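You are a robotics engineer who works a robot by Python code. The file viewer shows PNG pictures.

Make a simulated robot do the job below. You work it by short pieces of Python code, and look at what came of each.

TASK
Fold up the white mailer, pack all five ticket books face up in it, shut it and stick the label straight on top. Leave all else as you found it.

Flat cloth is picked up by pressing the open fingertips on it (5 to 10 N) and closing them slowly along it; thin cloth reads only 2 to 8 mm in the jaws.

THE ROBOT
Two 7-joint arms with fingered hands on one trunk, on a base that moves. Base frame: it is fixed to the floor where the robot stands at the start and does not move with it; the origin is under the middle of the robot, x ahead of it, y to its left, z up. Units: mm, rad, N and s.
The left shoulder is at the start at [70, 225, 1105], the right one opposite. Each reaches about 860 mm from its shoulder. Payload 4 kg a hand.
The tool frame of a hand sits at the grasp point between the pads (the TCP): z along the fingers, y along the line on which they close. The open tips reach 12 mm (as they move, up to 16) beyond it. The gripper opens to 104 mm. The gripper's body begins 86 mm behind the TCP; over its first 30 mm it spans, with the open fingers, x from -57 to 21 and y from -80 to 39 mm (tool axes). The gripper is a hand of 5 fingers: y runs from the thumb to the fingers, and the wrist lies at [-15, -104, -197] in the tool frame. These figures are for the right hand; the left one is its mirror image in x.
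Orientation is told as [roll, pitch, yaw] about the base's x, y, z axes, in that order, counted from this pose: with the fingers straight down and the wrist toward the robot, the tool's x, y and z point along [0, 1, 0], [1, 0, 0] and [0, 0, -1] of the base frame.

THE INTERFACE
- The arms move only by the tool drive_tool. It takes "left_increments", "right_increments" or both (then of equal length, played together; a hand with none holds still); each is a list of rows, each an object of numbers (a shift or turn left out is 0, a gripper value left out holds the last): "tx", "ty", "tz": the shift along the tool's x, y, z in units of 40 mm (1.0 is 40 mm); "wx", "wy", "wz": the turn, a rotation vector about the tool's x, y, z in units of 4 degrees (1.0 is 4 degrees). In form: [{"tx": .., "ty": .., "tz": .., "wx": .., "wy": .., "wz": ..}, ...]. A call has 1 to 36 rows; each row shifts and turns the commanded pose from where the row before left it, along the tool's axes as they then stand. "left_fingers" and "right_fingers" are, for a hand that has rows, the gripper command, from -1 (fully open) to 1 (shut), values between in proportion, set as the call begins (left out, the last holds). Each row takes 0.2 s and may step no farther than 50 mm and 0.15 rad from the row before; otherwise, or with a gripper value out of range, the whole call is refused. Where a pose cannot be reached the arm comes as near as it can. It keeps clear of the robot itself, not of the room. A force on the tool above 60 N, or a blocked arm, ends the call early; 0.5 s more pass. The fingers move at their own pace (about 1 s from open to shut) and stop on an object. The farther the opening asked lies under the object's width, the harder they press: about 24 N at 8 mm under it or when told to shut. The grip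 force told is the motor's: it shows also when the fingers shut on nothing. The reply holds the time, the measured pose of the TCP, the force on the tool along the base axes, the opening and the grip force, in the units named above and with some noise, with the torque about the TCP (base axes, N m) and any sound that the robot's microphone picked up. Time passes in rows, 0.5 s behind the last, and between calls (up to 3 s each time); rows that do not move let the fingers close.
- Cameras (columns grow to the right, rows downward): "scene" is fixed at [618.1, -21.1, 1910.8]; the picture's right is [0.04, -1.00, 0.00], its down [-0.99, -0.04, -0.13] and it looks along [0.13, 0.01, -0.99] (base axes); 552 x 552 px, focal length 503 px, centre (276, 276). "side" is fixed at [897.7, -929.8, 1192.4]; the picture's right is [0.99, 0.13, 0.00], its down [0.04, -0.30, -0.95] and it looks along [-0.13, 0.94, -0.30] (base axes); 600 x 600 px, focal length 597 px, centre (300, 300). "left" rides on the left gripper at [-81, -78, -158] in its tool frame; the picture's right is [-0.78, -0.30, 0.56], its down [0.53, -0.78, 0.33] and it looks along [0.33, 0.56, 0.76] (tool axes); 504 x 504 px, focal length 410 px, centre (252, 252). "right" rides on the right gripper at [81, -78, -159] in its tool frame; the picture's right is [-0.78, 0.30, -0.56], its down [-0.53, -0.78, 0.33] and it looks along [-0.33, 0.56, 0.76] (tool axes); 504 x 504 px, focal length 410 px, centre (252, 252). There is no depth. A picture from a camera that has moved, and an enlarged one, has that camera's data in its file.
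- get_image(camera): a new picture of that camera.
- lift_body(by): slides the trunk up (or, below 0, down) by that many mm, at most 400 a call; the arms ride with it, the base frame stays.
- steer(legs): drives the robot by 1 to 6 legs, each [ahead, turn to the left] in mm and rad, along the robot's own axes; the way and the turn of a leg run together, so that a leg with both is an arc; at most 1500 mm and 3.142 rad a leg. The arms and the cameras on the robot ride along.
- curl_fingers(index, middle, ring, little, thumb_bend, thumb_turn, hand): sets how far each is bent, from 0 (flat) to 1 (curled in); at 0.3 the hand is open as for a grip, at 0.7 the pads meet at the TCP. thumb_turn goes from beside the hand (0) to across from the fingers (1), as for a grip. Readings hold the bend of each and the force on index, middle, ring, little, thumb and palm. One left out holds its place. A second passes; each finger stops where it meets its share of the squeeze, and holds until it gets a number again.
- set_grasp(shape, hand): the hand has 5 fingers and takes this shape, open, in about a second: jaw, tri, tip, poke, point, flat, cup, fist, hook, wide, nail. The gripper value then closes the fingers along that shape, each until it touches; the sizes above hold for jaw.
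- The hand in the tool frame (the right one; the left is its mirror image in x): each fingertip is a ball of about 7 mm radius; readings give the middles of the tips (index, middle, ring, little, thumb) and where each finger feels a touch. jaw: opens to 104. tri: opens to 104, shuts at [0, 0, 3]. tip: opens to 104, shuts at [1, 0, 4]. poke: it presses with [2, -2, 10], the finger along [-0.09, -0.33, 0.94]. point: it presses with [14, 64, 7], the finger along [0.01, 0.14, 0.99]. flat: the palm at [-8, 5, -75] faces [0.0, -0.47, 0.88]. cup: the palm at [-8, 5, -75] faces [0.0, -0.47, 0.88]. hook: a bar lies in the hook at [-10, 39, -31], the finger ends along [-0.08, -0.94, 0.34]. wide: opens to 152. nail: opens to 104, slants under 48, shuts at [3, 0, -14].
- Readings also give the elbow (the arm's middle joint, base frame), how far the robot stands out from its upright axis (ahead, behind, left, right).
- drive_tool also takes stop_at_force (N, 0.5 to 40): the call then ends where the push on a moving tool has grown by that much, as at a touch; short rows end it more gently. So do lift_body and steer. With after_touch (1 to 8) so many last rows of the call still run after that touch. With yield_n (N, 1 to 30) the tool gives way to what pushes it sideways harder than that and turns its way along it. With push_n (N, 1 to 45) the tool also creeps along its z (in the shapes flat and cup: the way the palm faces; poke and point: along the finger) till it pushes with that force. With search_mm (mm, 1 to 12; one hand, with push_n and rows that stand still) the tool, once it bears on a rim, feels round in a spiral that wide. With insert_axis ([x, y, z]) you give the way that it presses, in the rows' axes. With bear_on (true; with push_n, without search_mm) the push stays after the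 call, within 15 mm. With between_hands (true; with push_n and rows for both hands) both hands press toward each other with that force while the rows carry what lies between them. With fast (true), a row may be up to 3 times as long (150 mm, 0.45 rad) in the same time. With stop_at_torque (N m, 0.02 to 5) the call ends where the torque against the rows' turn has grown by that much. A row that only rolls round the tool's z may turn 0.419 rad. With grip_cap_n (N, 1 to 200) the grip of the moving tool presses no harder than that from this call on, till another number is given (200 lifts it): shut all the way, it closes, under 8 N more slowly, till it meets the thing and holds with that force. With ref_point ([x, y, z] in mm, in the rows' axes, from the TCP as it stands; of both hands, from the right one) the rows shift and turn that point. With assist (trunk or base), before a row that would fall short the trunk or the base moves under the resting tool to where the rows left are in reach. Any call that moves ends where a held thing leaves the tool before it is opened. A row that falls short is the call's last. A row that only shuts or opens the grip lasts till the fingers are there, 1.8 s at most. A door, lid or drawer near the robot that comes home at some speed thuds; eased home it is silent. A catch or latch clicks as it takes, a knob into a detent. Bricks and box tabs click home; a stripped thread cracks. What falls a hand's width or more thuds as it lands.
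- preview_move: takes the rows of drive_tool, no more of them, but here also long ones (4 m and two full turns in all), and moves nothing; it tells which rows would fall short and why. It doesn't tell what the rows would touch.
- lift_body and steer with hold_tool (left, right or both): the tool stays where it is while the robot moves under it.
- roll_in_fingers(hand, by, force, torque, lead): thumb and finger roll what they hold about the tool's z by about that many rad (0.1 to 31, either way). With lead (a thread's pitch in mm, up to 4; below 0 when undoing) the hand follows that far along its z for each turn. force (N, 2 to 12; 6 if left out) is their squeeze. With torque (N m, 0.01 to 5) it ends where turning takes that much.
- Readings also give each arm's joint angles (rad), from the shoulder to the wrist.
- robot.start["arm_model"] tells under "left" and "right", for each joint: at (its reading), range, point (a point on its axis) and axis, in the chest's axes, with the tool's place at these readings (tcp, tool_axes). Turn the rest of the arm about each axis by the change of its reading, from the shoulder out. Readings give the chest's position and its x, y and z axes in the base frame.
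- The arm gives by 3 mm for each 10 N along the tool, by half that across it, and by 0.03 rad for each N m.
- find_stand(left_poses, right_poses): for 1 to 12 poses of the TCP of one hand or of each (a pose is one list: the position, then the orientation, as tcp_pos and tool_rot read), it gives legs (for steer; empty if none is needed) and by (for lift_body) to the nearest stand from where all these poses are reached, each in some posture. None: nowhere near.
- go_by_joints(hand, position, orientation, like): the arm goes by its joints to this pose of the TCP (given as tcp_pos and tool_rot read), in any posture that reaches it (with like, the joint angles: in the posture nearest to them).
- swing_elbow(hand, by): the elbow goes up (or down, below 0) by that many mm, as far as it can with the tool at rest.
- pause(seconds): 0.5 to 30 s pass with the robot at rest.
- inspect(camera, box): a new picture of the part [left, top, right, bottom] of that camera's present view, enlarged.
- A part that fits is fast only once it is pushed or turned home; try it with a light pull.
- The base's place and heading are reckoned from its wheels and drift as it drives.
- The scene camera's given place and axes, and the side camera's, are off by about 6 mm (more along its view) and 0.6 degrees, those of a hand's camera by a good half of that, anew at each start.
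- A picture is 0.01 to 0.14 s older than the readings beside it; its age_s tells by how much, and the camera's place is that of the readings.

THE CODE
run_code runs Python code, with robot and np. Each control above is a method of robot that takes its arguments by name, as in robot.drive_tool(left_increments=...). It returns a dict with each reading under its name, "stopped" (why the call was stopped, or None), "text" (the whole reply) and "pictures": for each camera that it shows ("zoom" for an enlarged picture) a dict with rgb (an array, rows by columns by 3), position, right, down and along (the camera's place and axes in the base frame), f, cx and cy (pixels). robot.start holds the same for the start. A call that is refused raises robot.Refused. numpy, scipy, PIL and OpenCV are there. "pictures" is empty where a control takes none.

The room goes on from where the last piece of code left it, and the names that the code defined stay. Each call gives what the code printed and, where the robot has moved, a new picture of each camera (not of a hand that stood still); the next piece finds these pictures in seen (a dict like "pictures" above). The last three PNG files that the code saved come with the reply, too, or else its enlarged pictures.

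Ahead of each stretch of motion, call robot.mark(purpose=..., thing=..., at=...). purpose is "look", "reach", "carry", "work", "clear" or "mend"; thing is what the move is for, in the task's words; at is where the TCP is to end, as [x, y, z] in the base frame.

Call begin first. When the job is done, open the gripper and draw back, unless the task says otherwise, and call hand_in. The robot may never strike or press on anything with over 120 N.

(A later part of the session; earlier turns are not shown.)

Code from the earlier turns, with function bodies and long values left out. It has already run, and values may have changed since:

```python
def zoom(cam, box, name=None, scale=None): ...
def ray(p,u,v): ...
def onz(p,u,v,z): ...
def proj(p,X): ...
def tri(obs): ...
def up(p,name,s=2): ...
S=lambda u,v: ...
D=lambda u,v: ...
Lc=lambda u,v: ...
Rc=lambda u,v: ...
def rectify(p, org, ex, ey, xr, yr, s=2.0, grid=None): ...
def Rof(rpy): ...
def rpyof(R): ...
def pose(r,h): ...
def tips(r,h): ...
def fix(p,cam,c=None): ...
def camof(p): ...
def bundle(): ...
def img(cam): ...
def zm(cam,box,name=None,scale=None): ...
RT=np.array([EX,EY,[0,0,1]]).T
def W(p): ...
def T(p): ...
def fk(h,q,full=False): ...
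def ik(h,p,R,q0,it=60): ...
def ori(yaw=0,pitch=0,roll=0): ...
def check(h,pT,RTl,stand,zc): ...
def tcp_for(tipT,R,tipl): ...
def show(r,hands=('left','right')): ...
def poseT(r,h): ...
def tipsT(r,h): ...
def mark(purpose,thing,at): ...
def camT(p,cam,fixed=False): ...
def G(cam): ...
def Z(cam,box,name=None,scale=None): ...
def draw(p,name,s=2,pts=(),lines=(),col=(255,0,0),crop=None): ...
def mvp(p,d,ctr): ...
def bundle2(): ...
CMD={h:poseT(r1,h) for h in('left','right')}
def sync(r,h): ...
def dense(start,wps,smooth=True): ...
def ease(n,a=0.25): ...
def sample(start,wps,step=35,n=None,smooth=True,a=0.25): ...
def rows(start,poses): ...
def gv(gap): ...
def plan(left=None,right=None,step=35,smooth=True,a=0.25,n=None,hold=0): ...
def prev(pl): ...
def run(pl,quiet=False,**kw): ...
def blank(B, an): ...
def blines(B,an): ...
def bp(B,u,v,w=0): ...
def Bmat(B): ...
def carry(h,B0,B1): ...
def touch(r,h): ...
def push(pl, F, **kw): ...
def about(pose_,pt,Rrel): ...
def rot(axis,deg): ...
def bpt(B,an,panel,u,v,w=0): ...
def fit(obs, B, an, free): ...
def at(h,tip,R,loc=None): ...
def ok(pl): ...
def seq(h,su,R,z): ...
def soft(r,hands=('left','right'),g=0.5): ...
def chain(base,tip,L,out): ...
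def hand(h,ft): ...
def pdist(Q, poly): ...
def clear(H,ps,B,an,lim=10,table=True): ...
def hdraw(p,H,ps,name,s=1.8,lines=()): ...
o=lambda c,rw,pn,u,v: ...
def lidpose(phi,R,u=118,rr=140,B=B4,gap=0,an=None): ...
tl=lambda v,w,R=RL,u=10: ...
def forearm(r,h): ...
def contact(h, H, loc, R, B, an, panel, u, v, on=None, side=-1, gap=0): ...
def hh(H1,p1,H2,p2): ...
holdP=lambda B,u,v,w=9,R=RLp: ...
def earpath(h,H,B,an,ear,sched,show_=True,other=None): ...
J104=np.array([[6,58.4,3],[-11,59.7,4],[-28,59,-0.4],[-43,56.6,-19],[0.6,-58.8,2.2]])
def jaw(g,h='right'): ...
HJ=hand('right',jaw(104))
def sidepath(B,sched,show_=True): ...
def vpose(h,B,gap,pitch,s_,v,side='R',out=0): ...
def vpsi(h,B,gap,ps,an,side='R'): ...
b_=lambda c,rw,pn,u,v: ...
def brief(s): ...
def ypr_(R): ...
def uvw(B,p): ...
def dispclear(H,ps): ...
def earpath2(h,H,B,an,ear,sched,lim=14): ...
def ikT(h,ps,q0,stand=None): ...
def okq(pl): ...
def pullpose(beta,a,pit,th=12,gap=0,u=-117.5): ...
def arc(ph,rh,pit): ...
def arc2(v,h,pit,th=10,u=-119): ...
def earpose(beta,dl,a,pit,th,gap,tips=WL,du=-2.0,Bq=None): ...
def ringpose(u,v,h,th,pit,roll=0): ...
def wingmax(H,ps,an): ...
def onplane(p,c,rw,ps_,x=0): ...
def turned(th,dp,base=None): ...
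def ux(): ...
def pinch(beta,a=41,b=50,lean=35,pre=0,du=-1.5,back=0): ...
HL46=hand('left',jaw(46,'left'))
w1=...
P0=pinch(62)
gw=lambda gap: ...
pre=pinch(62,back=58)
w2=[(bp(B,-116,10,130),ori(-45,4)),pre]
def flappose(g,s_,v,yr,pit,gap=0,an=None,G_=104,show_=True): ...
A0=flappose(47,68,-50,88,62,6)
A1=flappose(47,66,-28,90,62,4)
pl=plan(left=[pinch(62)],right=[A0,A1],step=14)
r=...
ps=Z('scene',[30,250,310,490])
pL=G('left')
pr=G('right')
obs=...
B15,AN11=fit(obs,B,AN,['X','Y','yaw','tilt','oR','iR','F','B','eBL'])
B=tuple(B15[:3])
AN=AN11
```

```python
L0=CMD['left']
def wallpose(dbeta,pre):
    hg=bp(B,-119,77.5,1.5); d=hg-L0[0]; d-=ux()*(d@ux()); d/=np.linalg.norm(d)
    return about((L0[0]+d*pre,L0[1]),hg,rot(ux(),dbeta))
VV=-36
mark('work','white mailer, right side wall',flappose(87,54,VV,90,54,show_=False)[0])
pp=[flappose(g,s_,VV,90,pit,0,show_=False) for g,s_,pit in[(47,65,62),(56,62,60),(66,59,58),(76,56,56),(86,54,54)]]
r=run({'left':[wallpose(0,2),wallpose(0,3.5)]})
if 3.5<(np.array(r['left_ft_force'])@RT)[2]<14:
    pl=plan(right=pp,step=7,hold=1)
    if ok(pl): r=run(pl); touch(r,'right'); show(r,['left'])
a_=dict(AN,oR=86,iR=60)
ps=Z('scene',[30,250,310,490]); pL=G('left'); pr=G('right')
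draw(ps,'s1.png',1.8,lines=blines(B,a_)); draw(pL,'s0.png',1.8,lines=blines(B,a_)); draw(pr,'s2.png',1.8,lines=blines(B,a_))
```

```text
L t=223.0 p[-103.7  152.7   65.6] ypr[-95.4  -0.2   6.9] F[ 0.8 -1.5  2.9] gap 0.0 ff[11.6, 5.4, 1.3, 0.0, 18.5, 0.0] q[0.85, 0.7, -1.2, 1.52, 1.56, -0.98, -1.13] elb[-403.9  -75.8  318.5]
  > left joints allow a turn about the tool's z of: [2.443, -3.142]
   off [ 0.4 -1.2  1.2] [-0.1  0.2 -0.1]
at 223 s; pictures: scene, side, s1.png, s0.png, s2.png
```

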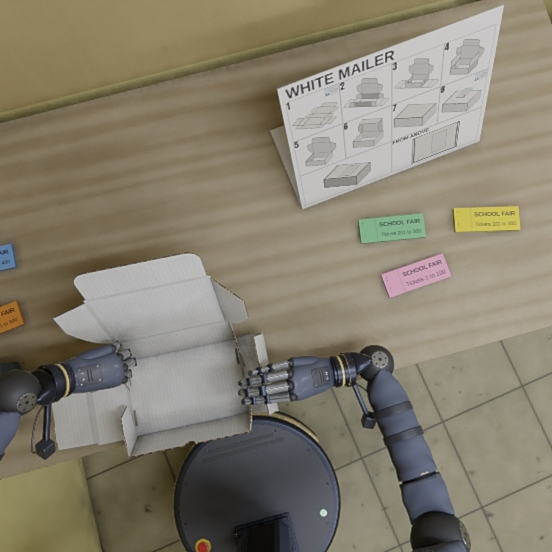

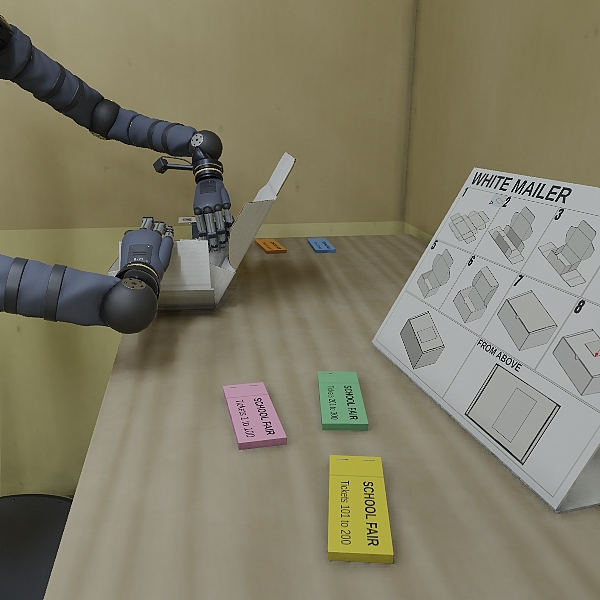

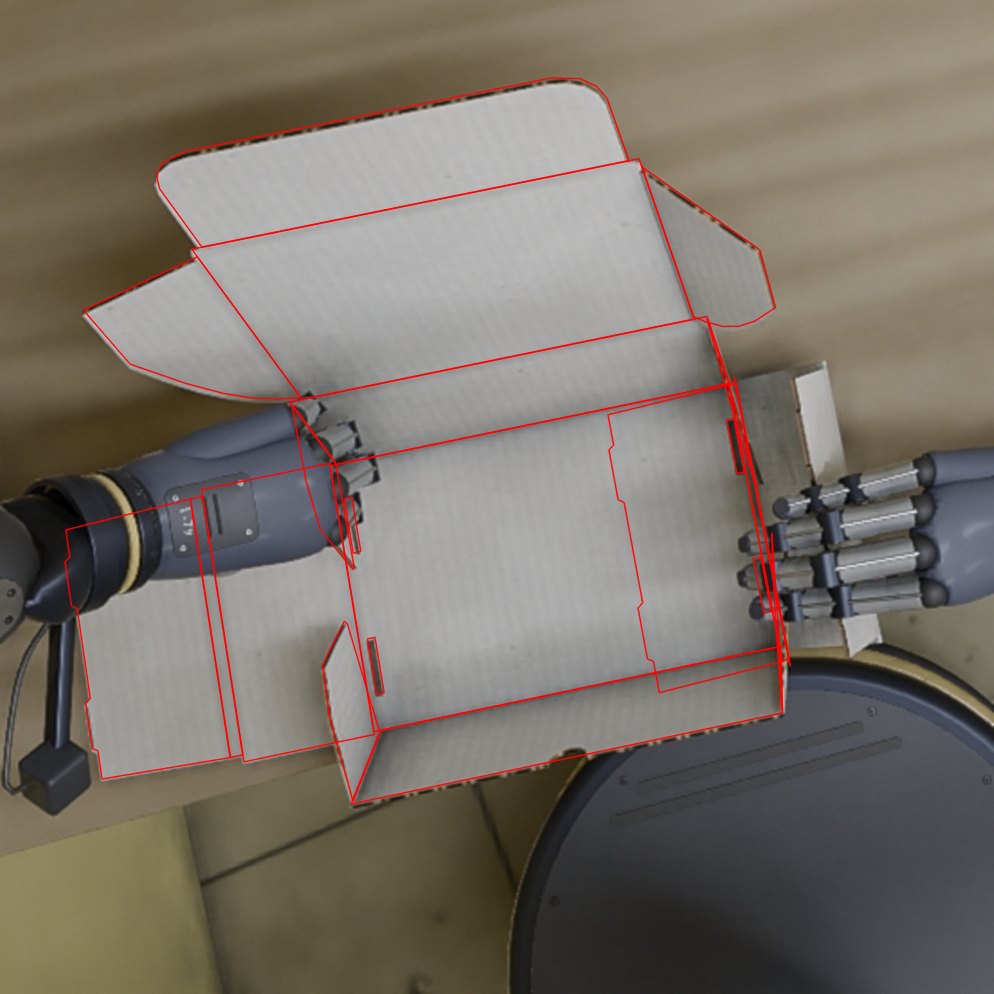

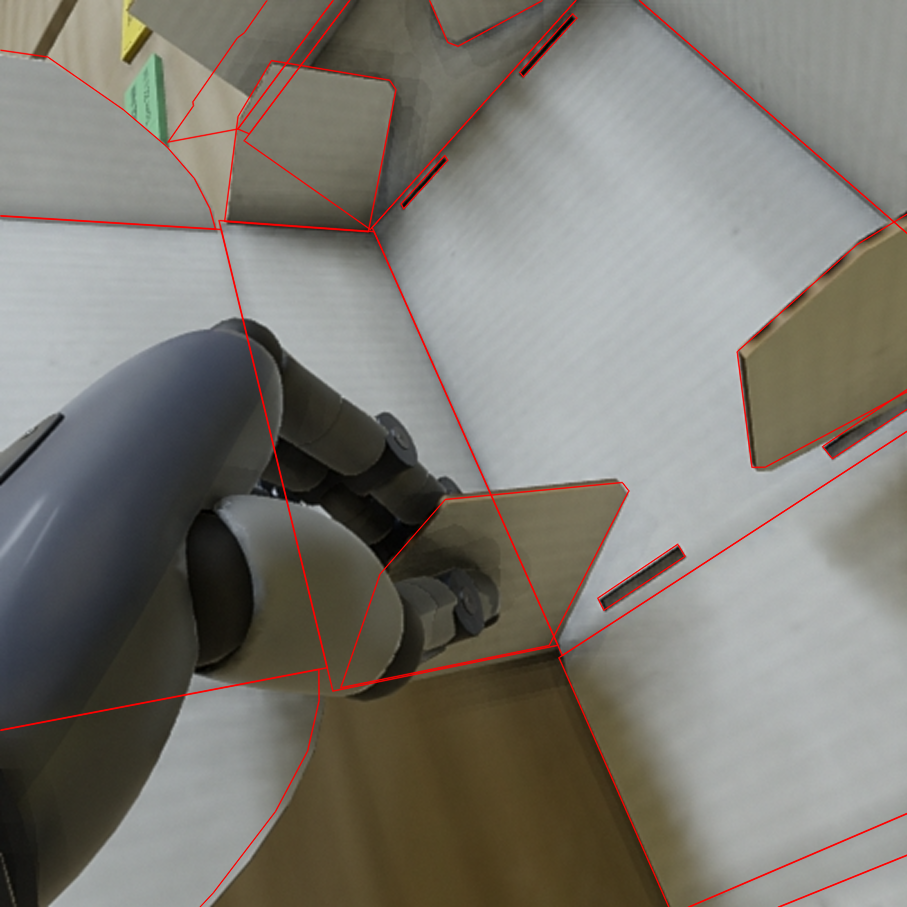

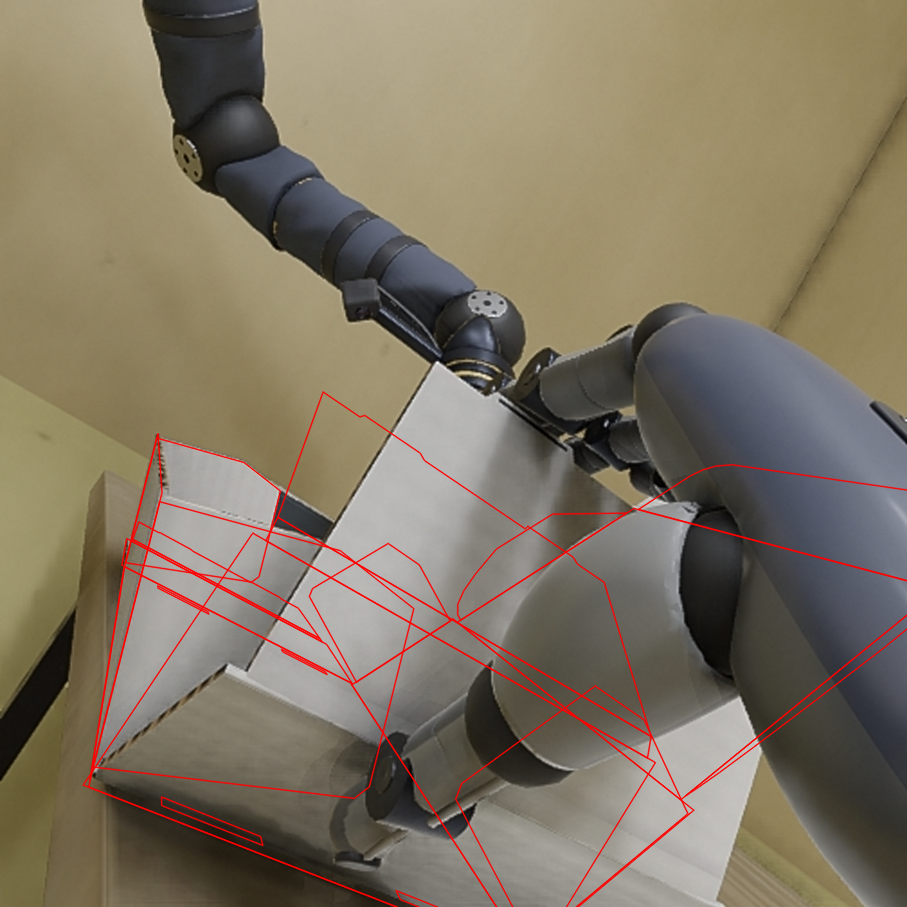

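```python
pl=plan(right=pp,step=7,hold=1); n=len(pl['right']); pl['left']=[wallpose(0,5.5)]+[wallpose(0,7)]*(n-1)
if ok(pl): r=run(pl); touch(r,'right')
a_=dict(AN,oR=86,iR=60)
ps=Z('scene',[30,250,310,490]); pL=G('left'); pr=G('right')
draw(ps,'s1.png',1.8,lines=blines(B,a_)); draw(pL,'s0.png',1.8,lines=blines(B,a_)); draw(pr,'s2.png',1.8,lines=blines(B,a_))
```

```text
10 rows ok
R t=225.5 p[103.7  40.1 102. ] ypr[86.4 53.8  0.1] F[ 1.3  0.1 -0.6] gap 96.8 ff[0.0, 0.0, 0.0, 0.1, 1.2, 0.0] q[0.02, 0.45, -0.25, 1.54, -1.08, 1.3, 1.45] elb[ 382.5 -261.6  185.9]
L t=225.5 p[-102.3  154.6   64.3] ypr[-95.1  -0.2   7.2] F[ 0.6 -0.9  6.1] gap 0.0 ff[11.6, 6.3, 0.8, 0.0, 19.2, 0.0] q[0.85, 0.7, -1.2, 1.52, 1.56, -0.98, -1.14] elb[-403.7  -76.6  316.1]
  > left joints allow a turn about the tool's z of: [2.443, -3.142]
  > right joints allow a turn about the tool's z of: [1.047, -6.283]
   off [-0.   0.9 -1.6] [-0.1 -0.2  0.1]
   off [1.7 0.1 3.3] [0.2 0.2 0.2]
  touch [None, None, None, None, [0.4, 4.3, 3.1]] tips [[6.0, 56.4, 2.9], [-11.9, 59.2, 3.8], [-27.5, 59.7, 0.3], [-42.6, 56.4, -19.2], [0.3, -58.6, 2.5]]
at 226 s; pictures: scene, right, side, s1.png, s0.png, s2.png
```

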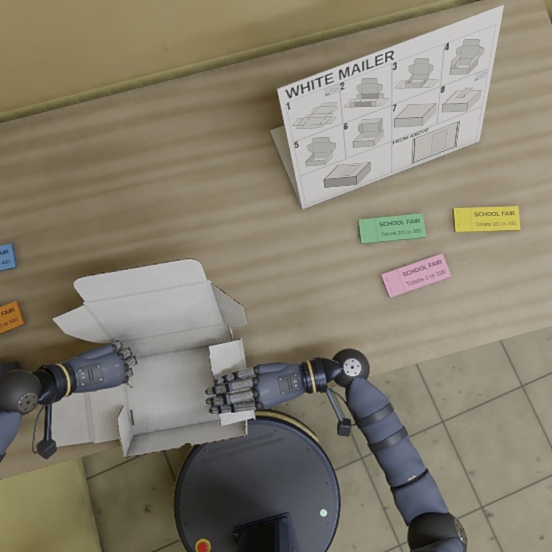

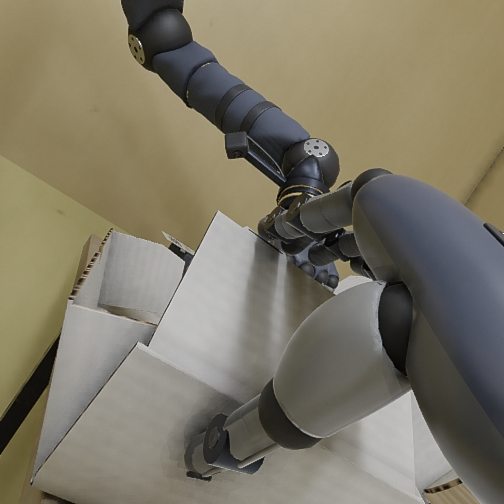

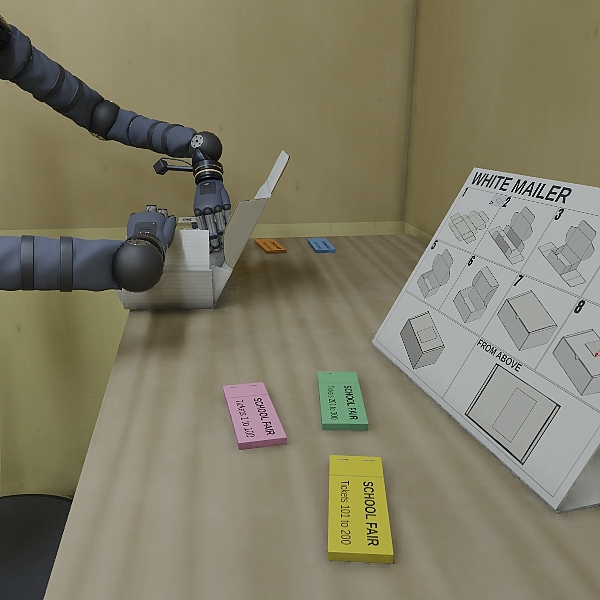

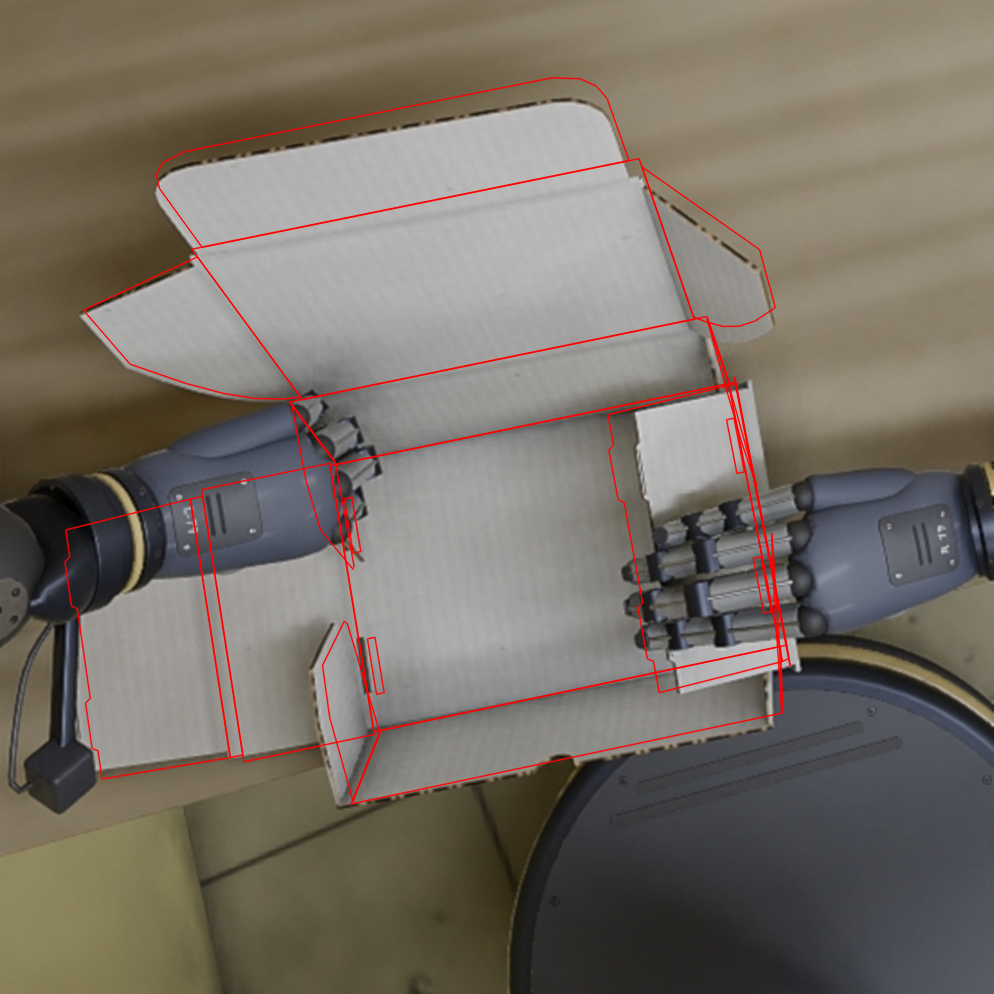

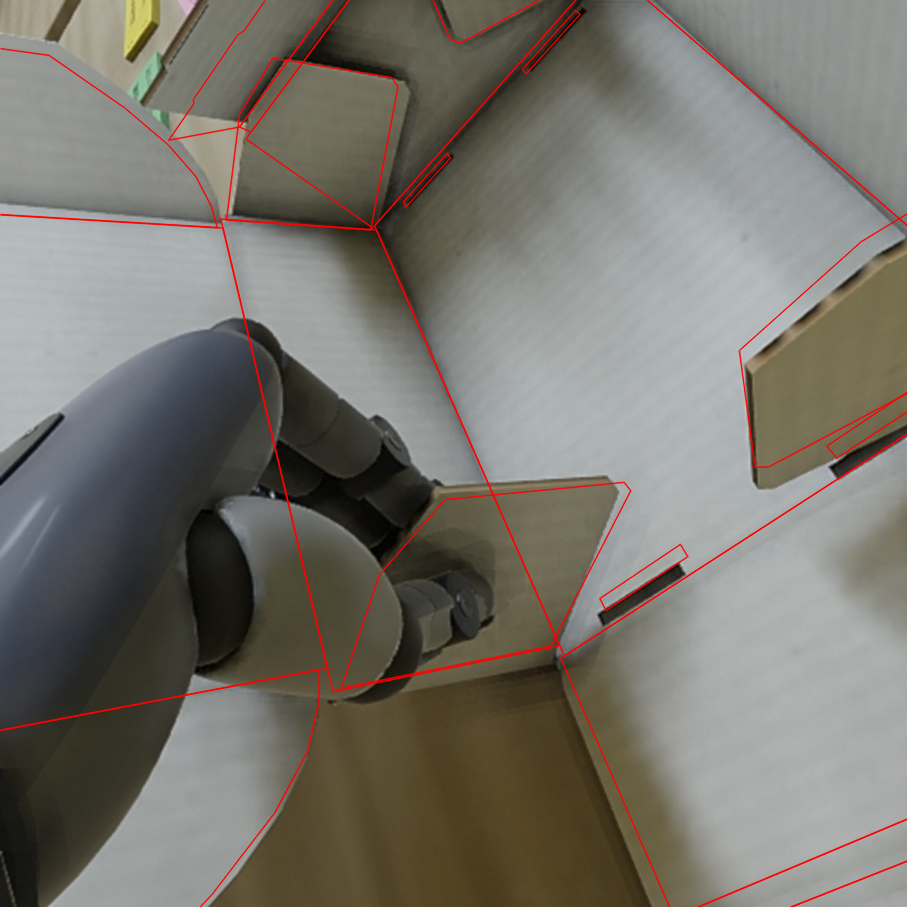

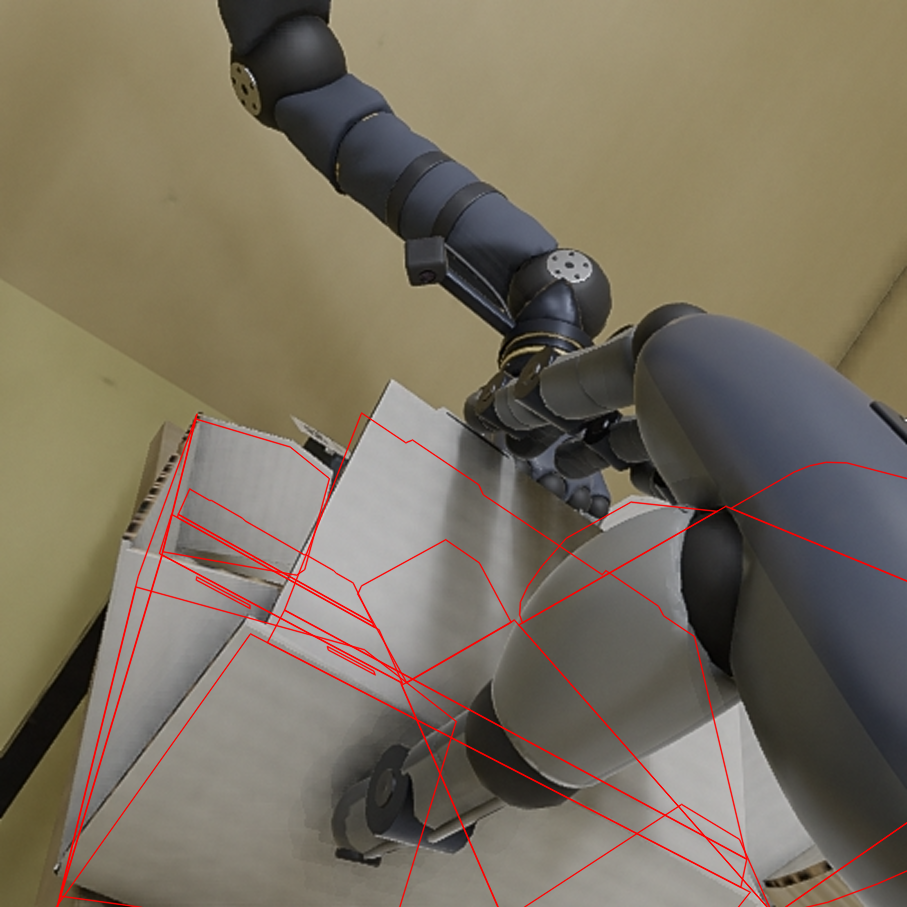

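```python
_blank0=blank
def blank(B,an):
    Pl,Ms=_blank0(B,an); ro=an.get('lift',0.)
    if not ro: return Pl,Ms
    o=bp(B,-np.sign(ro)*121.7 if 'piv' not in an else an['piv'],0,0); R=rot(bp((0,0,B[2]),0,1,0),-ro); M=np.eye(4);M[:3,:3]=R;M[:3,3]=o-R@o
    return {k:(v-o)@R.T+o for k,v in Pl.items()},{k:M@v for k,v in Ms.items()}
s=1.8
obs=[(ps,96/s,773/s,'iL',-279.6,-72,0),(ps,750/s,382/s,'oR',198,79,0),(ps,799/s,669/s,'oR',198,-79,0),(ps,773/s,725/s,'F',118,-154.5,0),(ps,340/s,806/s,'F',-118,-154.5,0),(ps,636/s,410/s,'iR',279.6,72,0),(ps,681/s,692/s,'iR',279.6,-72,0),
 (ps,361/s,639/s,'bot',-114.5,-25,0),(ps,367/s,692/s,'bot',-114.5,-57,0),(ps,80/s,315/s,'wL',-178,275,0),(ps,191/s,256/s,'lid',-110.7,305.8,0),(ps,641/s,177/s,'lid',110.7,305.8,0),
 (pL,601/s,620/s,'bot',-114.5,57,0),(pL,682/s,569/s,'bot',-114.5,25,0),(pL,834/s,472/s,'bot',-114.5,-25,0),(pL,613/s,480/s,'eBL',-189,82,0),(pL,432/s,486/s,'eBL',-191,137,0),(pL,749/s,368/s,'eFL',-191,-137,0),(pL,234/s,214/s,'eBR',117.5,152,0),(pL,378/s,226/s,'bot',119,77.5,0),
 (pr,57/s,868/s,'bot',121.7,-79,0),(pr,248/s,619/s,'oR',198,-79,0),(pr,391/s,381/s,'iR',279.6,-72,0),(pr,126/s,539/s,'F',118,-154.5,0),(pr,200/s,413/s,'F',-118,-154.5,0)]
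B16,AN12=fit(obs,B,dict(AN,oR=80,iR=58,lift=1.,piv=-121.7),['X','Y','yaw','lift','oR','iR','F','B','eBL'])
print(clear(HJ,poseT(r,'right'),B16,AN12,10))
pd=Z('side',[90,190,270,330]); draw(pd,'s2.png',1.5,lines=blines(B16,AN12))
```

```text
fit {'X': -0.2, 'Y': 81.4, 'yaw': -4.9, 'lift': 0.6, 'oR': 77.9, 'iR': 57.7, 'F': 69.0, 'B': 62.5, 'eBL': 107.7} res mm [3.8 1.7 0.8 1.2 1.3 1.  1.5 2.5 2.1 1.7 2.8 2.6 1.  1.1 0.2 0.5 1.3 0.6 4.1 0.6 5.9 2.8 0.8 1.9 1.4]
[(-1.3, 'oR', 'T3', [174, -32, -8]), (1.6, 'iR', 'I3', [290, -39, -7]), (5.0, 'eFR', 'T3', [180, -107, -15])]
at 228 s; pictures: s2.png
```

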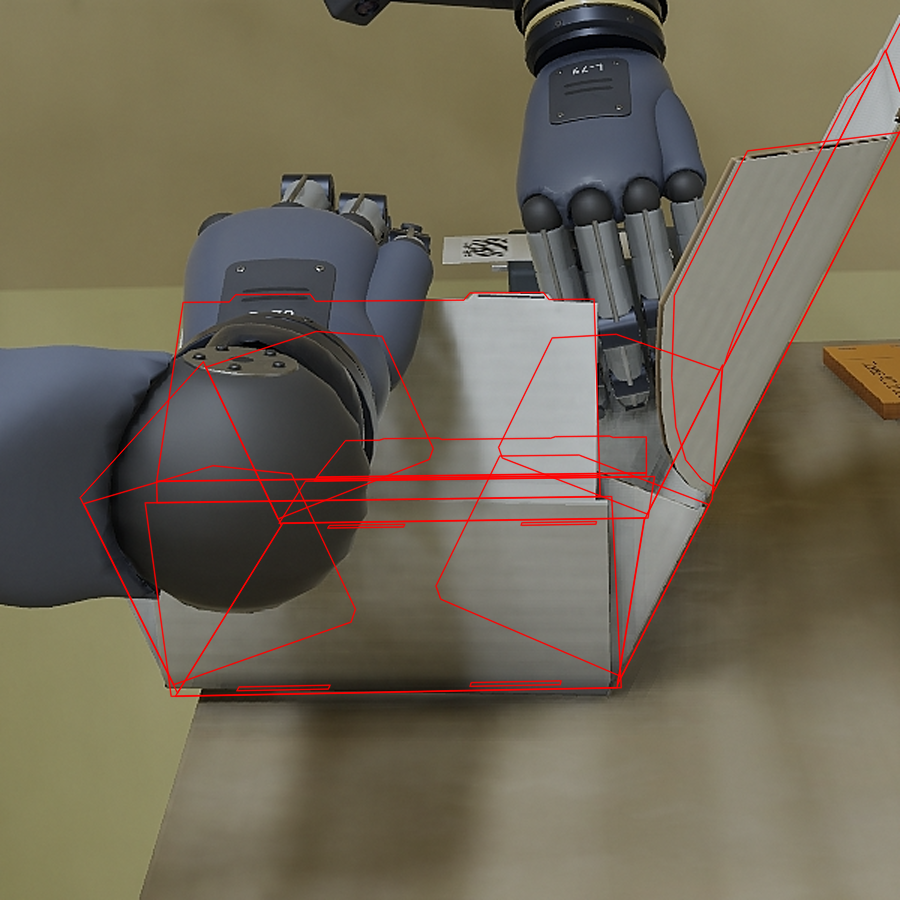

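```python
B=tuple(B16[:3]); yb=B[2]; AN=dict(AN12,lift=0); L0=CMD['left']
VV=-33
cR=CMD['right']; th0=cR[0]+cR[1]@jaw(104)[4]; print(uvw(B,th0))
def thumbat(g,p,R): return at('right',p,R,jaw(g)[4])
rr=[thumbat(90,th0,cR[1]),thumbat(74,th0,cR[1]),thumbat(74,th0,cR[1])]
endR=vpose('right',B,74,44,52,VV,out=3)
rr+=sample(rr[-1],[endR],n=9)
ll=[wallpose(0,1.5),wallpose(0,3),wallpose(1,3)]+[wallpose(1+18*t,3) for t in ease(9)]
print(vpsi('right',B,74,endR,dict(AN,oR=87,B=82)))
pl={'left':ll,'right':rr}
if ok(pl):
    mark('work','white mailer, back wall and right inner wall',endR[0]); r=run(pl,right_fingers=gv(74)); touch(r,'right')
a_=dict(AN,oR=86,iR=68,B=82)
ps=Z('scene',[30,280,310,490]); pL=G('left'); pr=G('right')
draw(ps,'s1.png',1.8,lines=blines(B,a_)); draw(pL,'s0.png',1.8,lines=blines(B,a_)); draw(pr,'s2.png',1.8,lines=blines(B,a_))
```

```text
[140.  -33.1  54.7]
(70, ('M3', [265, -22, -7]), [(-1.3, 'eFR', 'T3', [179, -110, -8]), (-0.7, 'iR', 'M3', [265, -22, -7]), (0.3, 'oR', 'T3', [174, -33, -10])])
12 rows ok
STOPPED: stopped in row 10 (right hand): the held thing left the tool; the commanded pose is now the measured one
L t=232.4 p[-106.9  146.4   58.6] ypr[-94.6  -0.5  20.1] F[-1.4 -0.2  2.5] gap 0.0 ff[13.2, 4.3, 2.4, 0.0, 21.5, 0.1] q[0.77, 0.8, -1.23, 1.7, 1.35, -0.74, -1.09] elb[-429.  -107.4  316.7]
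R t=232.4 p[103.1  39.5  88.2] ypr[85.5 47.6  0.2] F[ 0.9  0.5 -0.2] gap 76.0 ff[0.0, 0.5, 0.0, 0.0, 0.1, 0.1] q[0.01, 0.48, -0.28, 1.59, -1.17, 1.23, 1.5] elb[ 390.  -264.2  193.4]
  > left joints allow a turn about the tool's z of: [3.491, -2.094]
  > right joints allow a turn about the tool's z of: [1.047, -6.283]
  > stopped in row 10 (right hand): the held thing left the tool; the commanded pose is now the measured one
   off [-1.4  8.8  7.8] [-5.8  0.8  0.7]
   off [ 2.5 -0.5  1.9] [0.2 3.6 0.5]
  touch [None, [-4.3, 2.5, 7.4], None, None, None] tips [[5.5, 43.0, 4.3], [-11.1, 48.1, 3.5], [-28.0, 44.6, -0.5], [-41.9, 44.2, -12.5], [0.2, -47.2, 2.8]]
at 233 s; pictures: scene, right, left, side, s1.png, s0.png, s2.png
```

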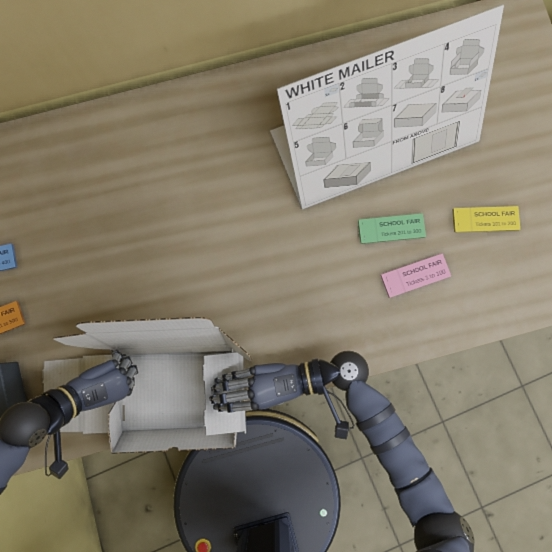

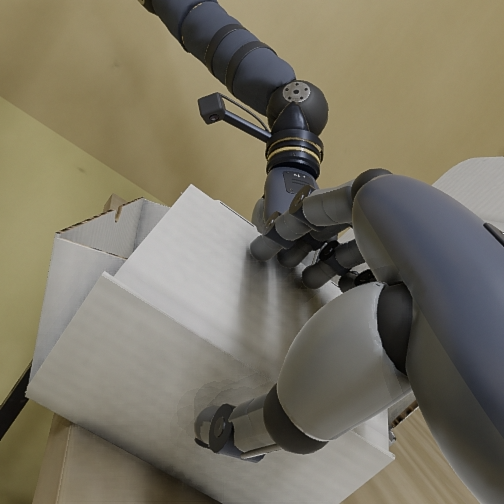

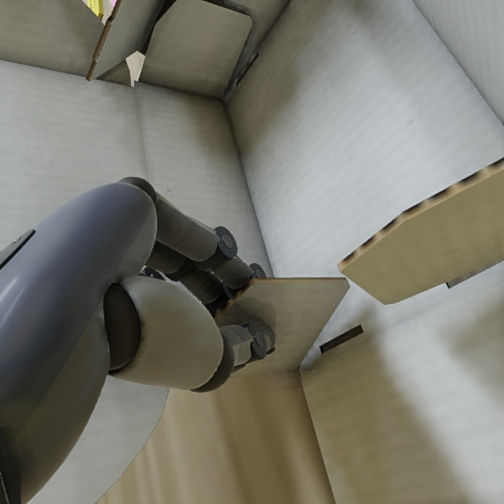

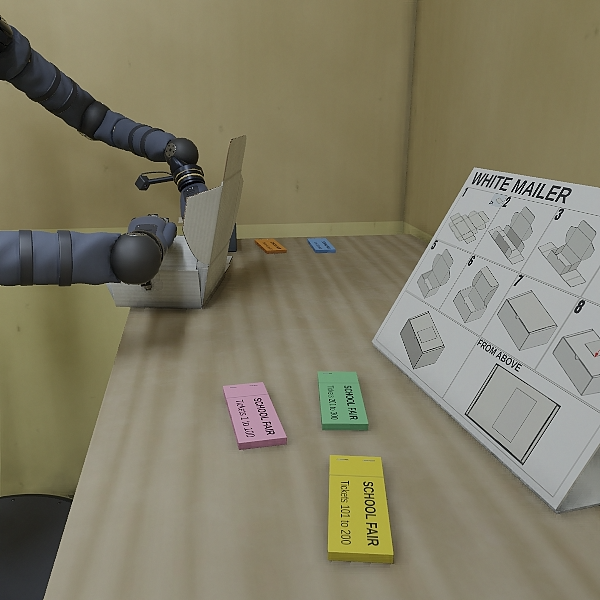

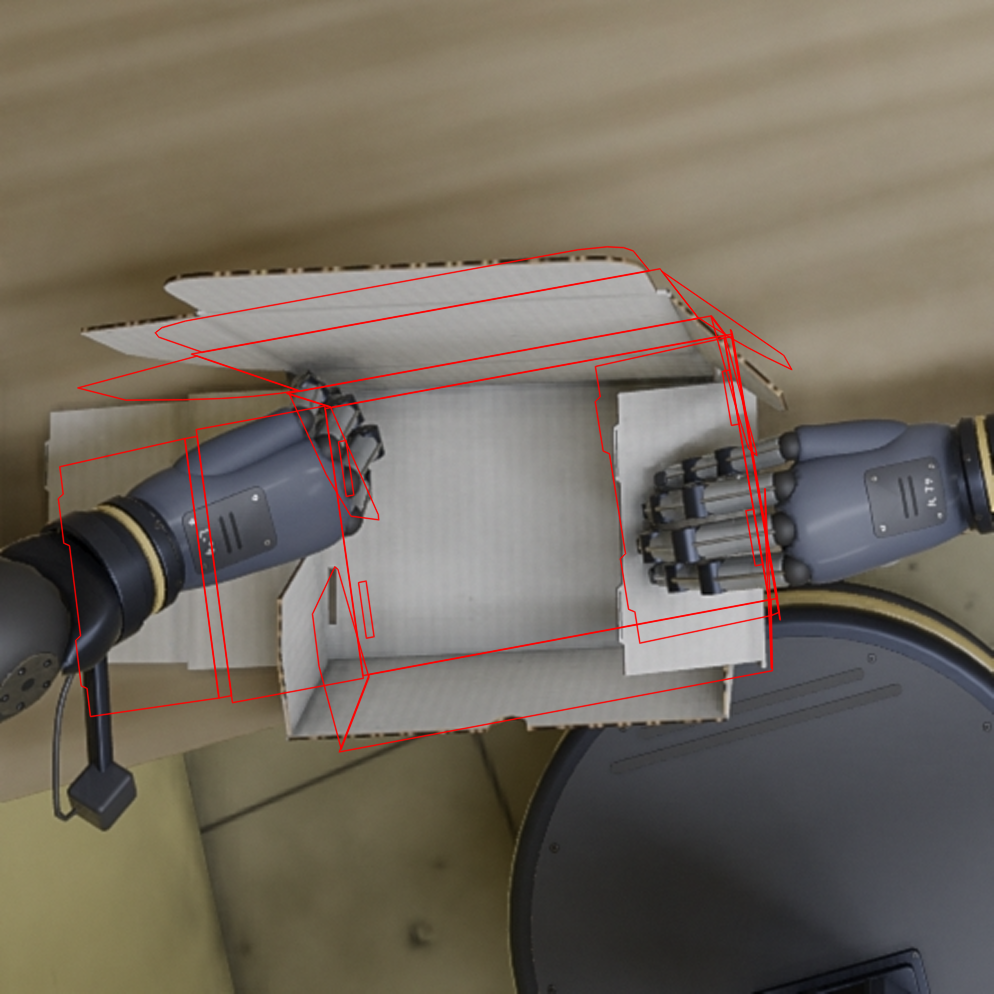

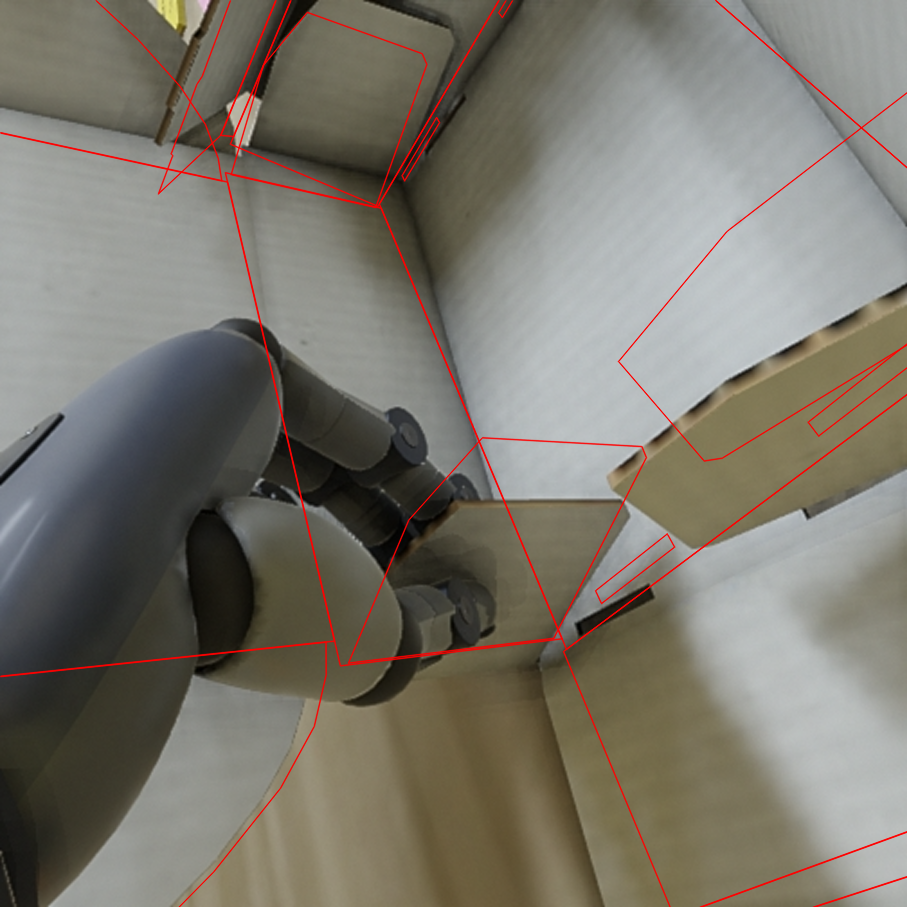

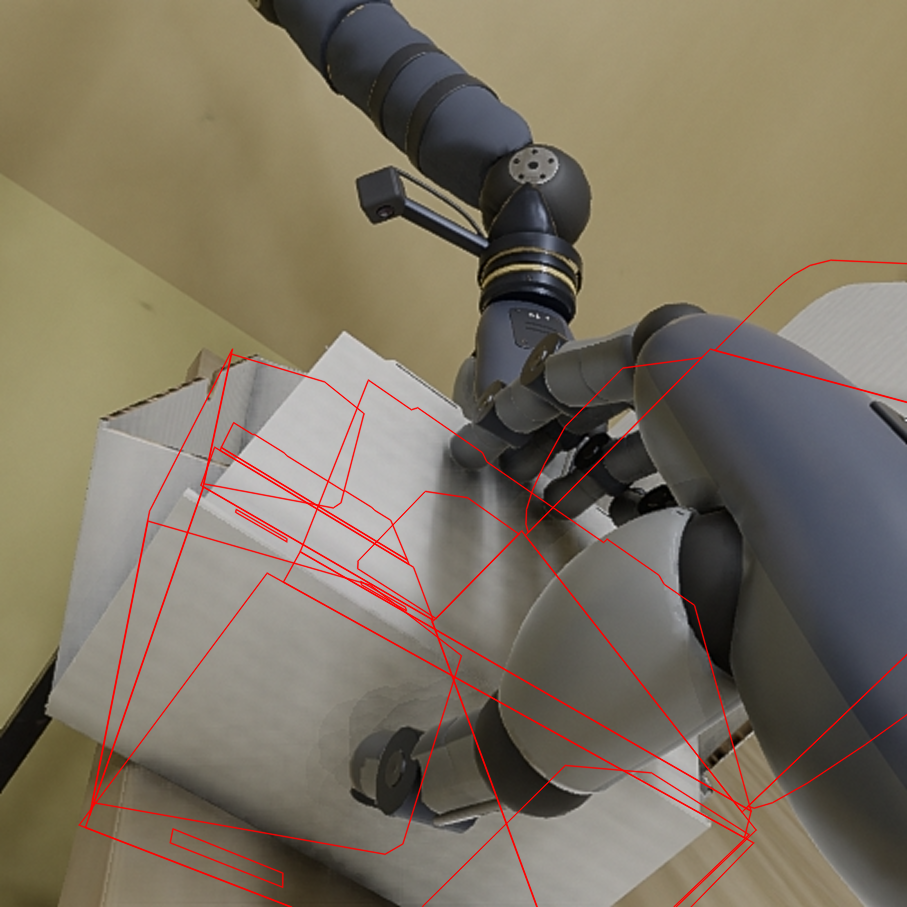

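```python
s=1.8
obs=[(ps,51/s,413/s,'iL',-279.6,72,0),(ps,189/s,395/s,'oL',-198,79,0),(ps,189/s,669/s,'oL',-198,-79,0),(ps,766/s,667/s,'oR',198,-79,0),(ps,729/s,718/s,'F',118,-154.5,0),(ps,288/s,739/s,'F',-118,-154.5,0),(ps,619/s,393/s,'iR',279.6,72,0),(ps,625/s,674/s,'iR',279.6,-72,0),
 (ps,332/s,569/s,'bot',-114.5,-25,0),(ps,332/s,624/s,'bot',-114.5,-57,0),(ps,82/s,331/s,'wL',-178,275,0),(ps,667/s,293/s,'lid',110.7,305.8,0),(ps,783/s,402/s,'wR',178,275,0),
 (pL,579/s,631/s,'bot',-114.5,57,0),(pL,651/s,591/s,'bot',-114.5,25,0),(pL,806/s,515/s,'bot',-114.5,-25,0),(pL,624/s,505/s,'eBL',-189,82,0),(pL,456/s,503/s,'eBL',-191,137,0),(pL,611/s,478/s,'eFL',-191,-137,0),(pL,238/s,153/s,'eBR',117.5,152,0),(pL,403/s,178/s,'bot',119,77.5,0),(pL,160/s,143/s,'iR',279.6,72,0),(pL,450/s,28/s,'eBR',189,82,0),(pL,427/s,154/s,'bot',114.5,57,0),(pL,463/s,97/s,'bot',114.5,25,0),
 (pr,48/s,712/s,'bot',121.7,-79,0),(pr,186/s,492/s,'oR',198,-79,0),(pr,344/s,332/s,'iR',279.6,-72,0),(pr,102/s,420/s,'F',118,-154.5,0),(pr,710/s,823/s,'oR',198,79,0)]
B17,AN13=fit(obs,(-17,79,-14),dict(AN,oR=70,iR=72,B=76,lift=1.,piv=-121.7),['X','Y','yaw','tilt','lift','oR','iR','F','B','eBL','eBR'])
print(clear(hand('right',r['right_fingertips']),poseT(r,'right'),B17,AN13,12)); print(uvw(B17,tipsT(r,'right')))
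pd=Z('side',[80,160,270,330]); draw(pd,'s2.png',1.5,lines=blines(B17,AN13)); draw(pL,'s0.png',1.8,lines=blines(B17,AN13))
Me=blank(B17,AN13)[1]['eBL']; hl=poseT(r,'left'); print('TCP in ear',(np.linalg.inv(Me)@np.r_[hl[0],1])[:3]+[117.5,-77.5,0],'ear normal in tool',hl[1].T@Me[:3,2])
```

```text
fit {'X': -14.0, 'Y': 79.1, 'yaw': -12.5, 'tilt': 0.4, 'lift': 0.3, 'oR': 77.4, 'iR': 72.5, 'F': 68.4, 'B': 79.5, 'eBL': 107.9, 'eBR': 84.8} res mm [1.2 1.4 0.2 3.1 2.1 0.9 2.2 0.6 1.6 0.9 3.5 1.7 4.9 0.6 1.6 1.9 1.8 0.8 0.5 4.9 2.2 3.2 0.2 2.3 2.  3.8 1.6 2.5 1.4 2. ]
[(-1.1, 'iR', 'I3', [259, -22, -7]), (9.0, 'wR', 'L0', [193, 213, 8]), (10.3, 'oR', 'T3', [175, -9, -20])]
[[ 91.9 -23.2 117.1]
 [ 86.7  -7.2 121.3]
 [ 89.6  10.3 121.4]
 [ 96.7  25.4 129.2]
 [152.4  -9.4  51.5]]
TCP in ear [-43.   49.3  -0.8] ear normal in tool [0.1 1.  0.1]
at 233 s; pictures: s2.png, s0.png
```

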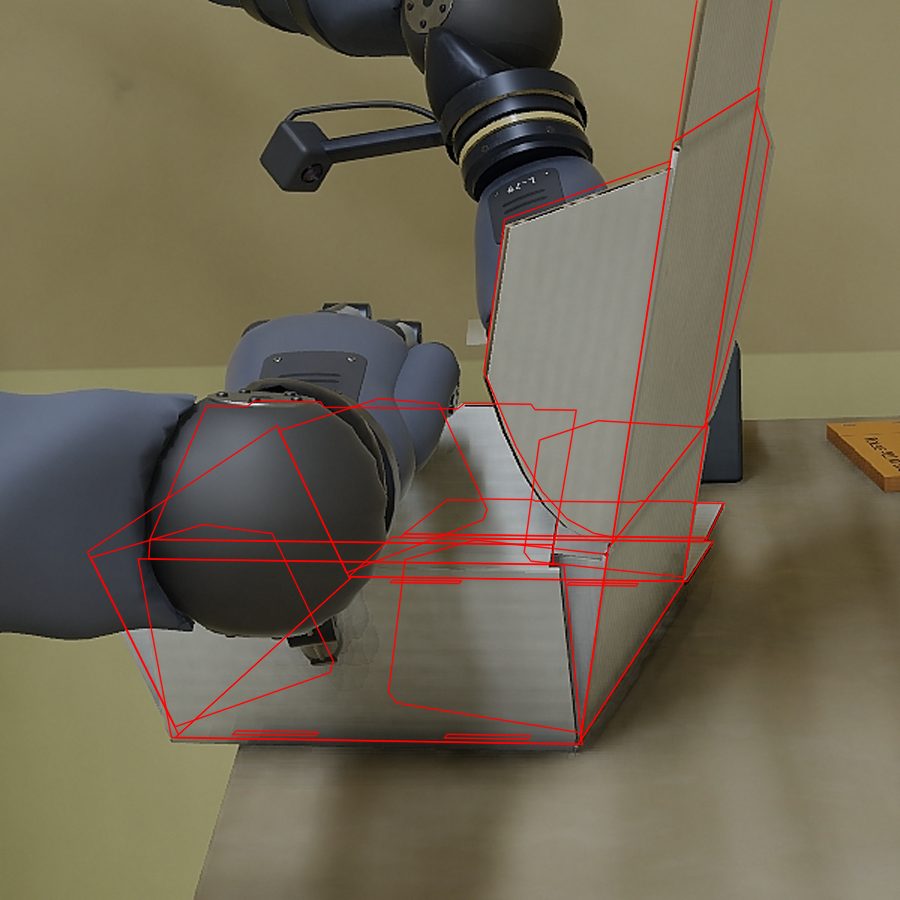

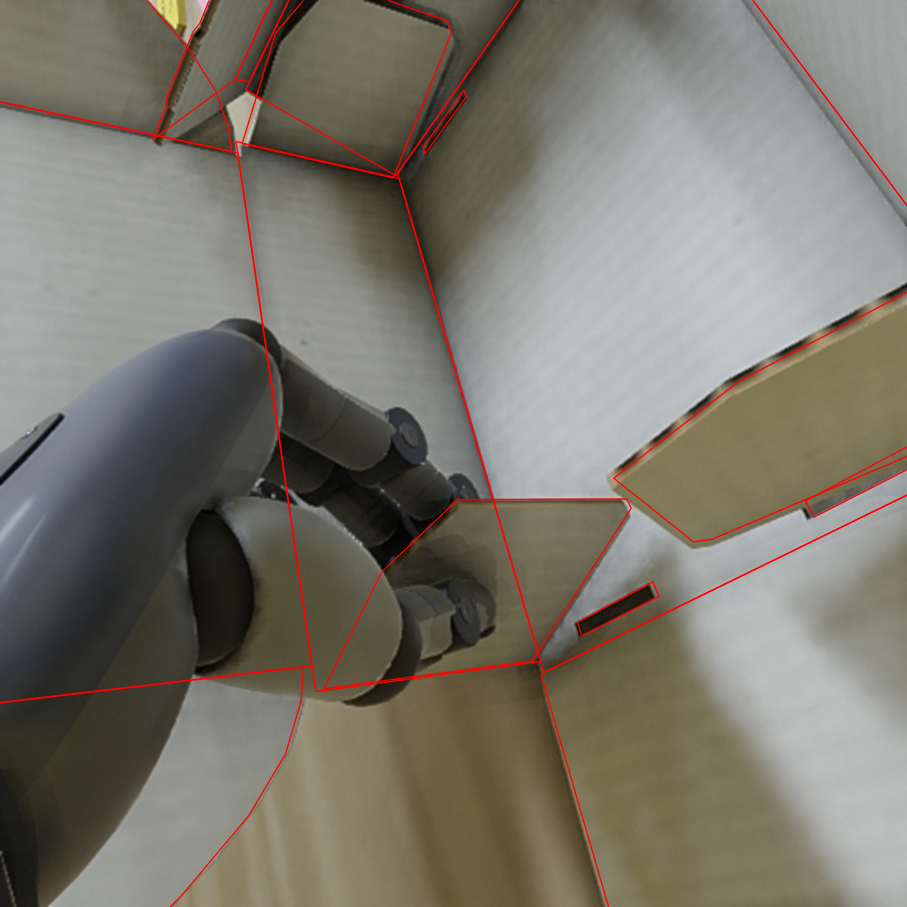

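```python
B=tuple(B17[:3]); yb=B[2]; AN=dict(AN13,lift=0); L0=CMD['left']; VV=-30
mid=vpose('right',B,74,42,52,-18,out=10); endR=vpose('right',B,74,33,52,VV,out=1.5)
print(vpsi('right',B,74,endR,dict(AN,oR=88.5)))
pl=plan(right=[mid,endR],step=7,hold=1); n=len(pl['right']); pl['left']=[wallpose(0,2)]+[wallpose(0,4)]*(n-1)
if ok(pl):
    mark('work','white mailer, right inner wall',endR[0]); r=run(pl); touch(r,'right')
a_=dict(AN,oR=88,iR=82)
ps=Z('scene',[30,280,310,490]); pL=G('left'); pr=G('right')
draw(ps,'s1.png',1.8,lines=blines(B,a_)); draw(pL,'s0.png',1.8,lines=blines(B,a_)); draw(pr,'s2.png',1.8,lines=blines(B,a_))
```

```text
(82, ('M3', [269, -19, -7]), [(-3.3, 'eFR', 'T3', [182, -108, -6]), (-1.2, 'iR', 'M3', [269, -19, -7]), (0.1, 'oR', 'T3', [174, -30, -10])])
14 rows ok
R t=235.8 p[75.4 28.8 80. ] ypr[77.6 33.3  0.1] F[0.4 0.3 1.1] gap 73.1 ff[0.1, 2.1, 0.0, 0.0, 0.0, 0.0] q[-0.04, 0.55, -0.4, 1.86, -1.54, 0.92, 1.87] elb[ 410.1 -281.   199.4]
L t=235.8 p[-103.9  145.7   55.3] ypr[-95.2  -0.5  20.3] F[ 1.5 -2.5  6.6] gap 0.0 ff[12.1, 4.7, 3.5, 4.1, 19.8, 0.0] q[0.77, 0.79, -1.23, 1.7, 1.35, -0.74, -1.1] elb[-427.5 -105.4  311.6]
  > left joints allow a turn about the tool's z of: [3.491, -2.094]
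  > right joints allow a turn about the tool's z of: [1.047, -4.014]
   off [ 1.4 -0.3  0. ] [0.  0.3 0.1]
   off [ 2.6 -2.6  0.2] [ 0.2 -0.  -0.6]
  touch [None, [0.4, -0.6, 8.0], None, None, None] tips [[6.2, 43.6, 4.1], [-11.2, 45.6, 3.8], [-27.5, 44.6, 0.9], [-41.9, 44.2, -12.5], [0.5, -45.1, 3.0]]
at 236 s; pictures: scene, right, side, s1.png, s0.png, s2.png
```

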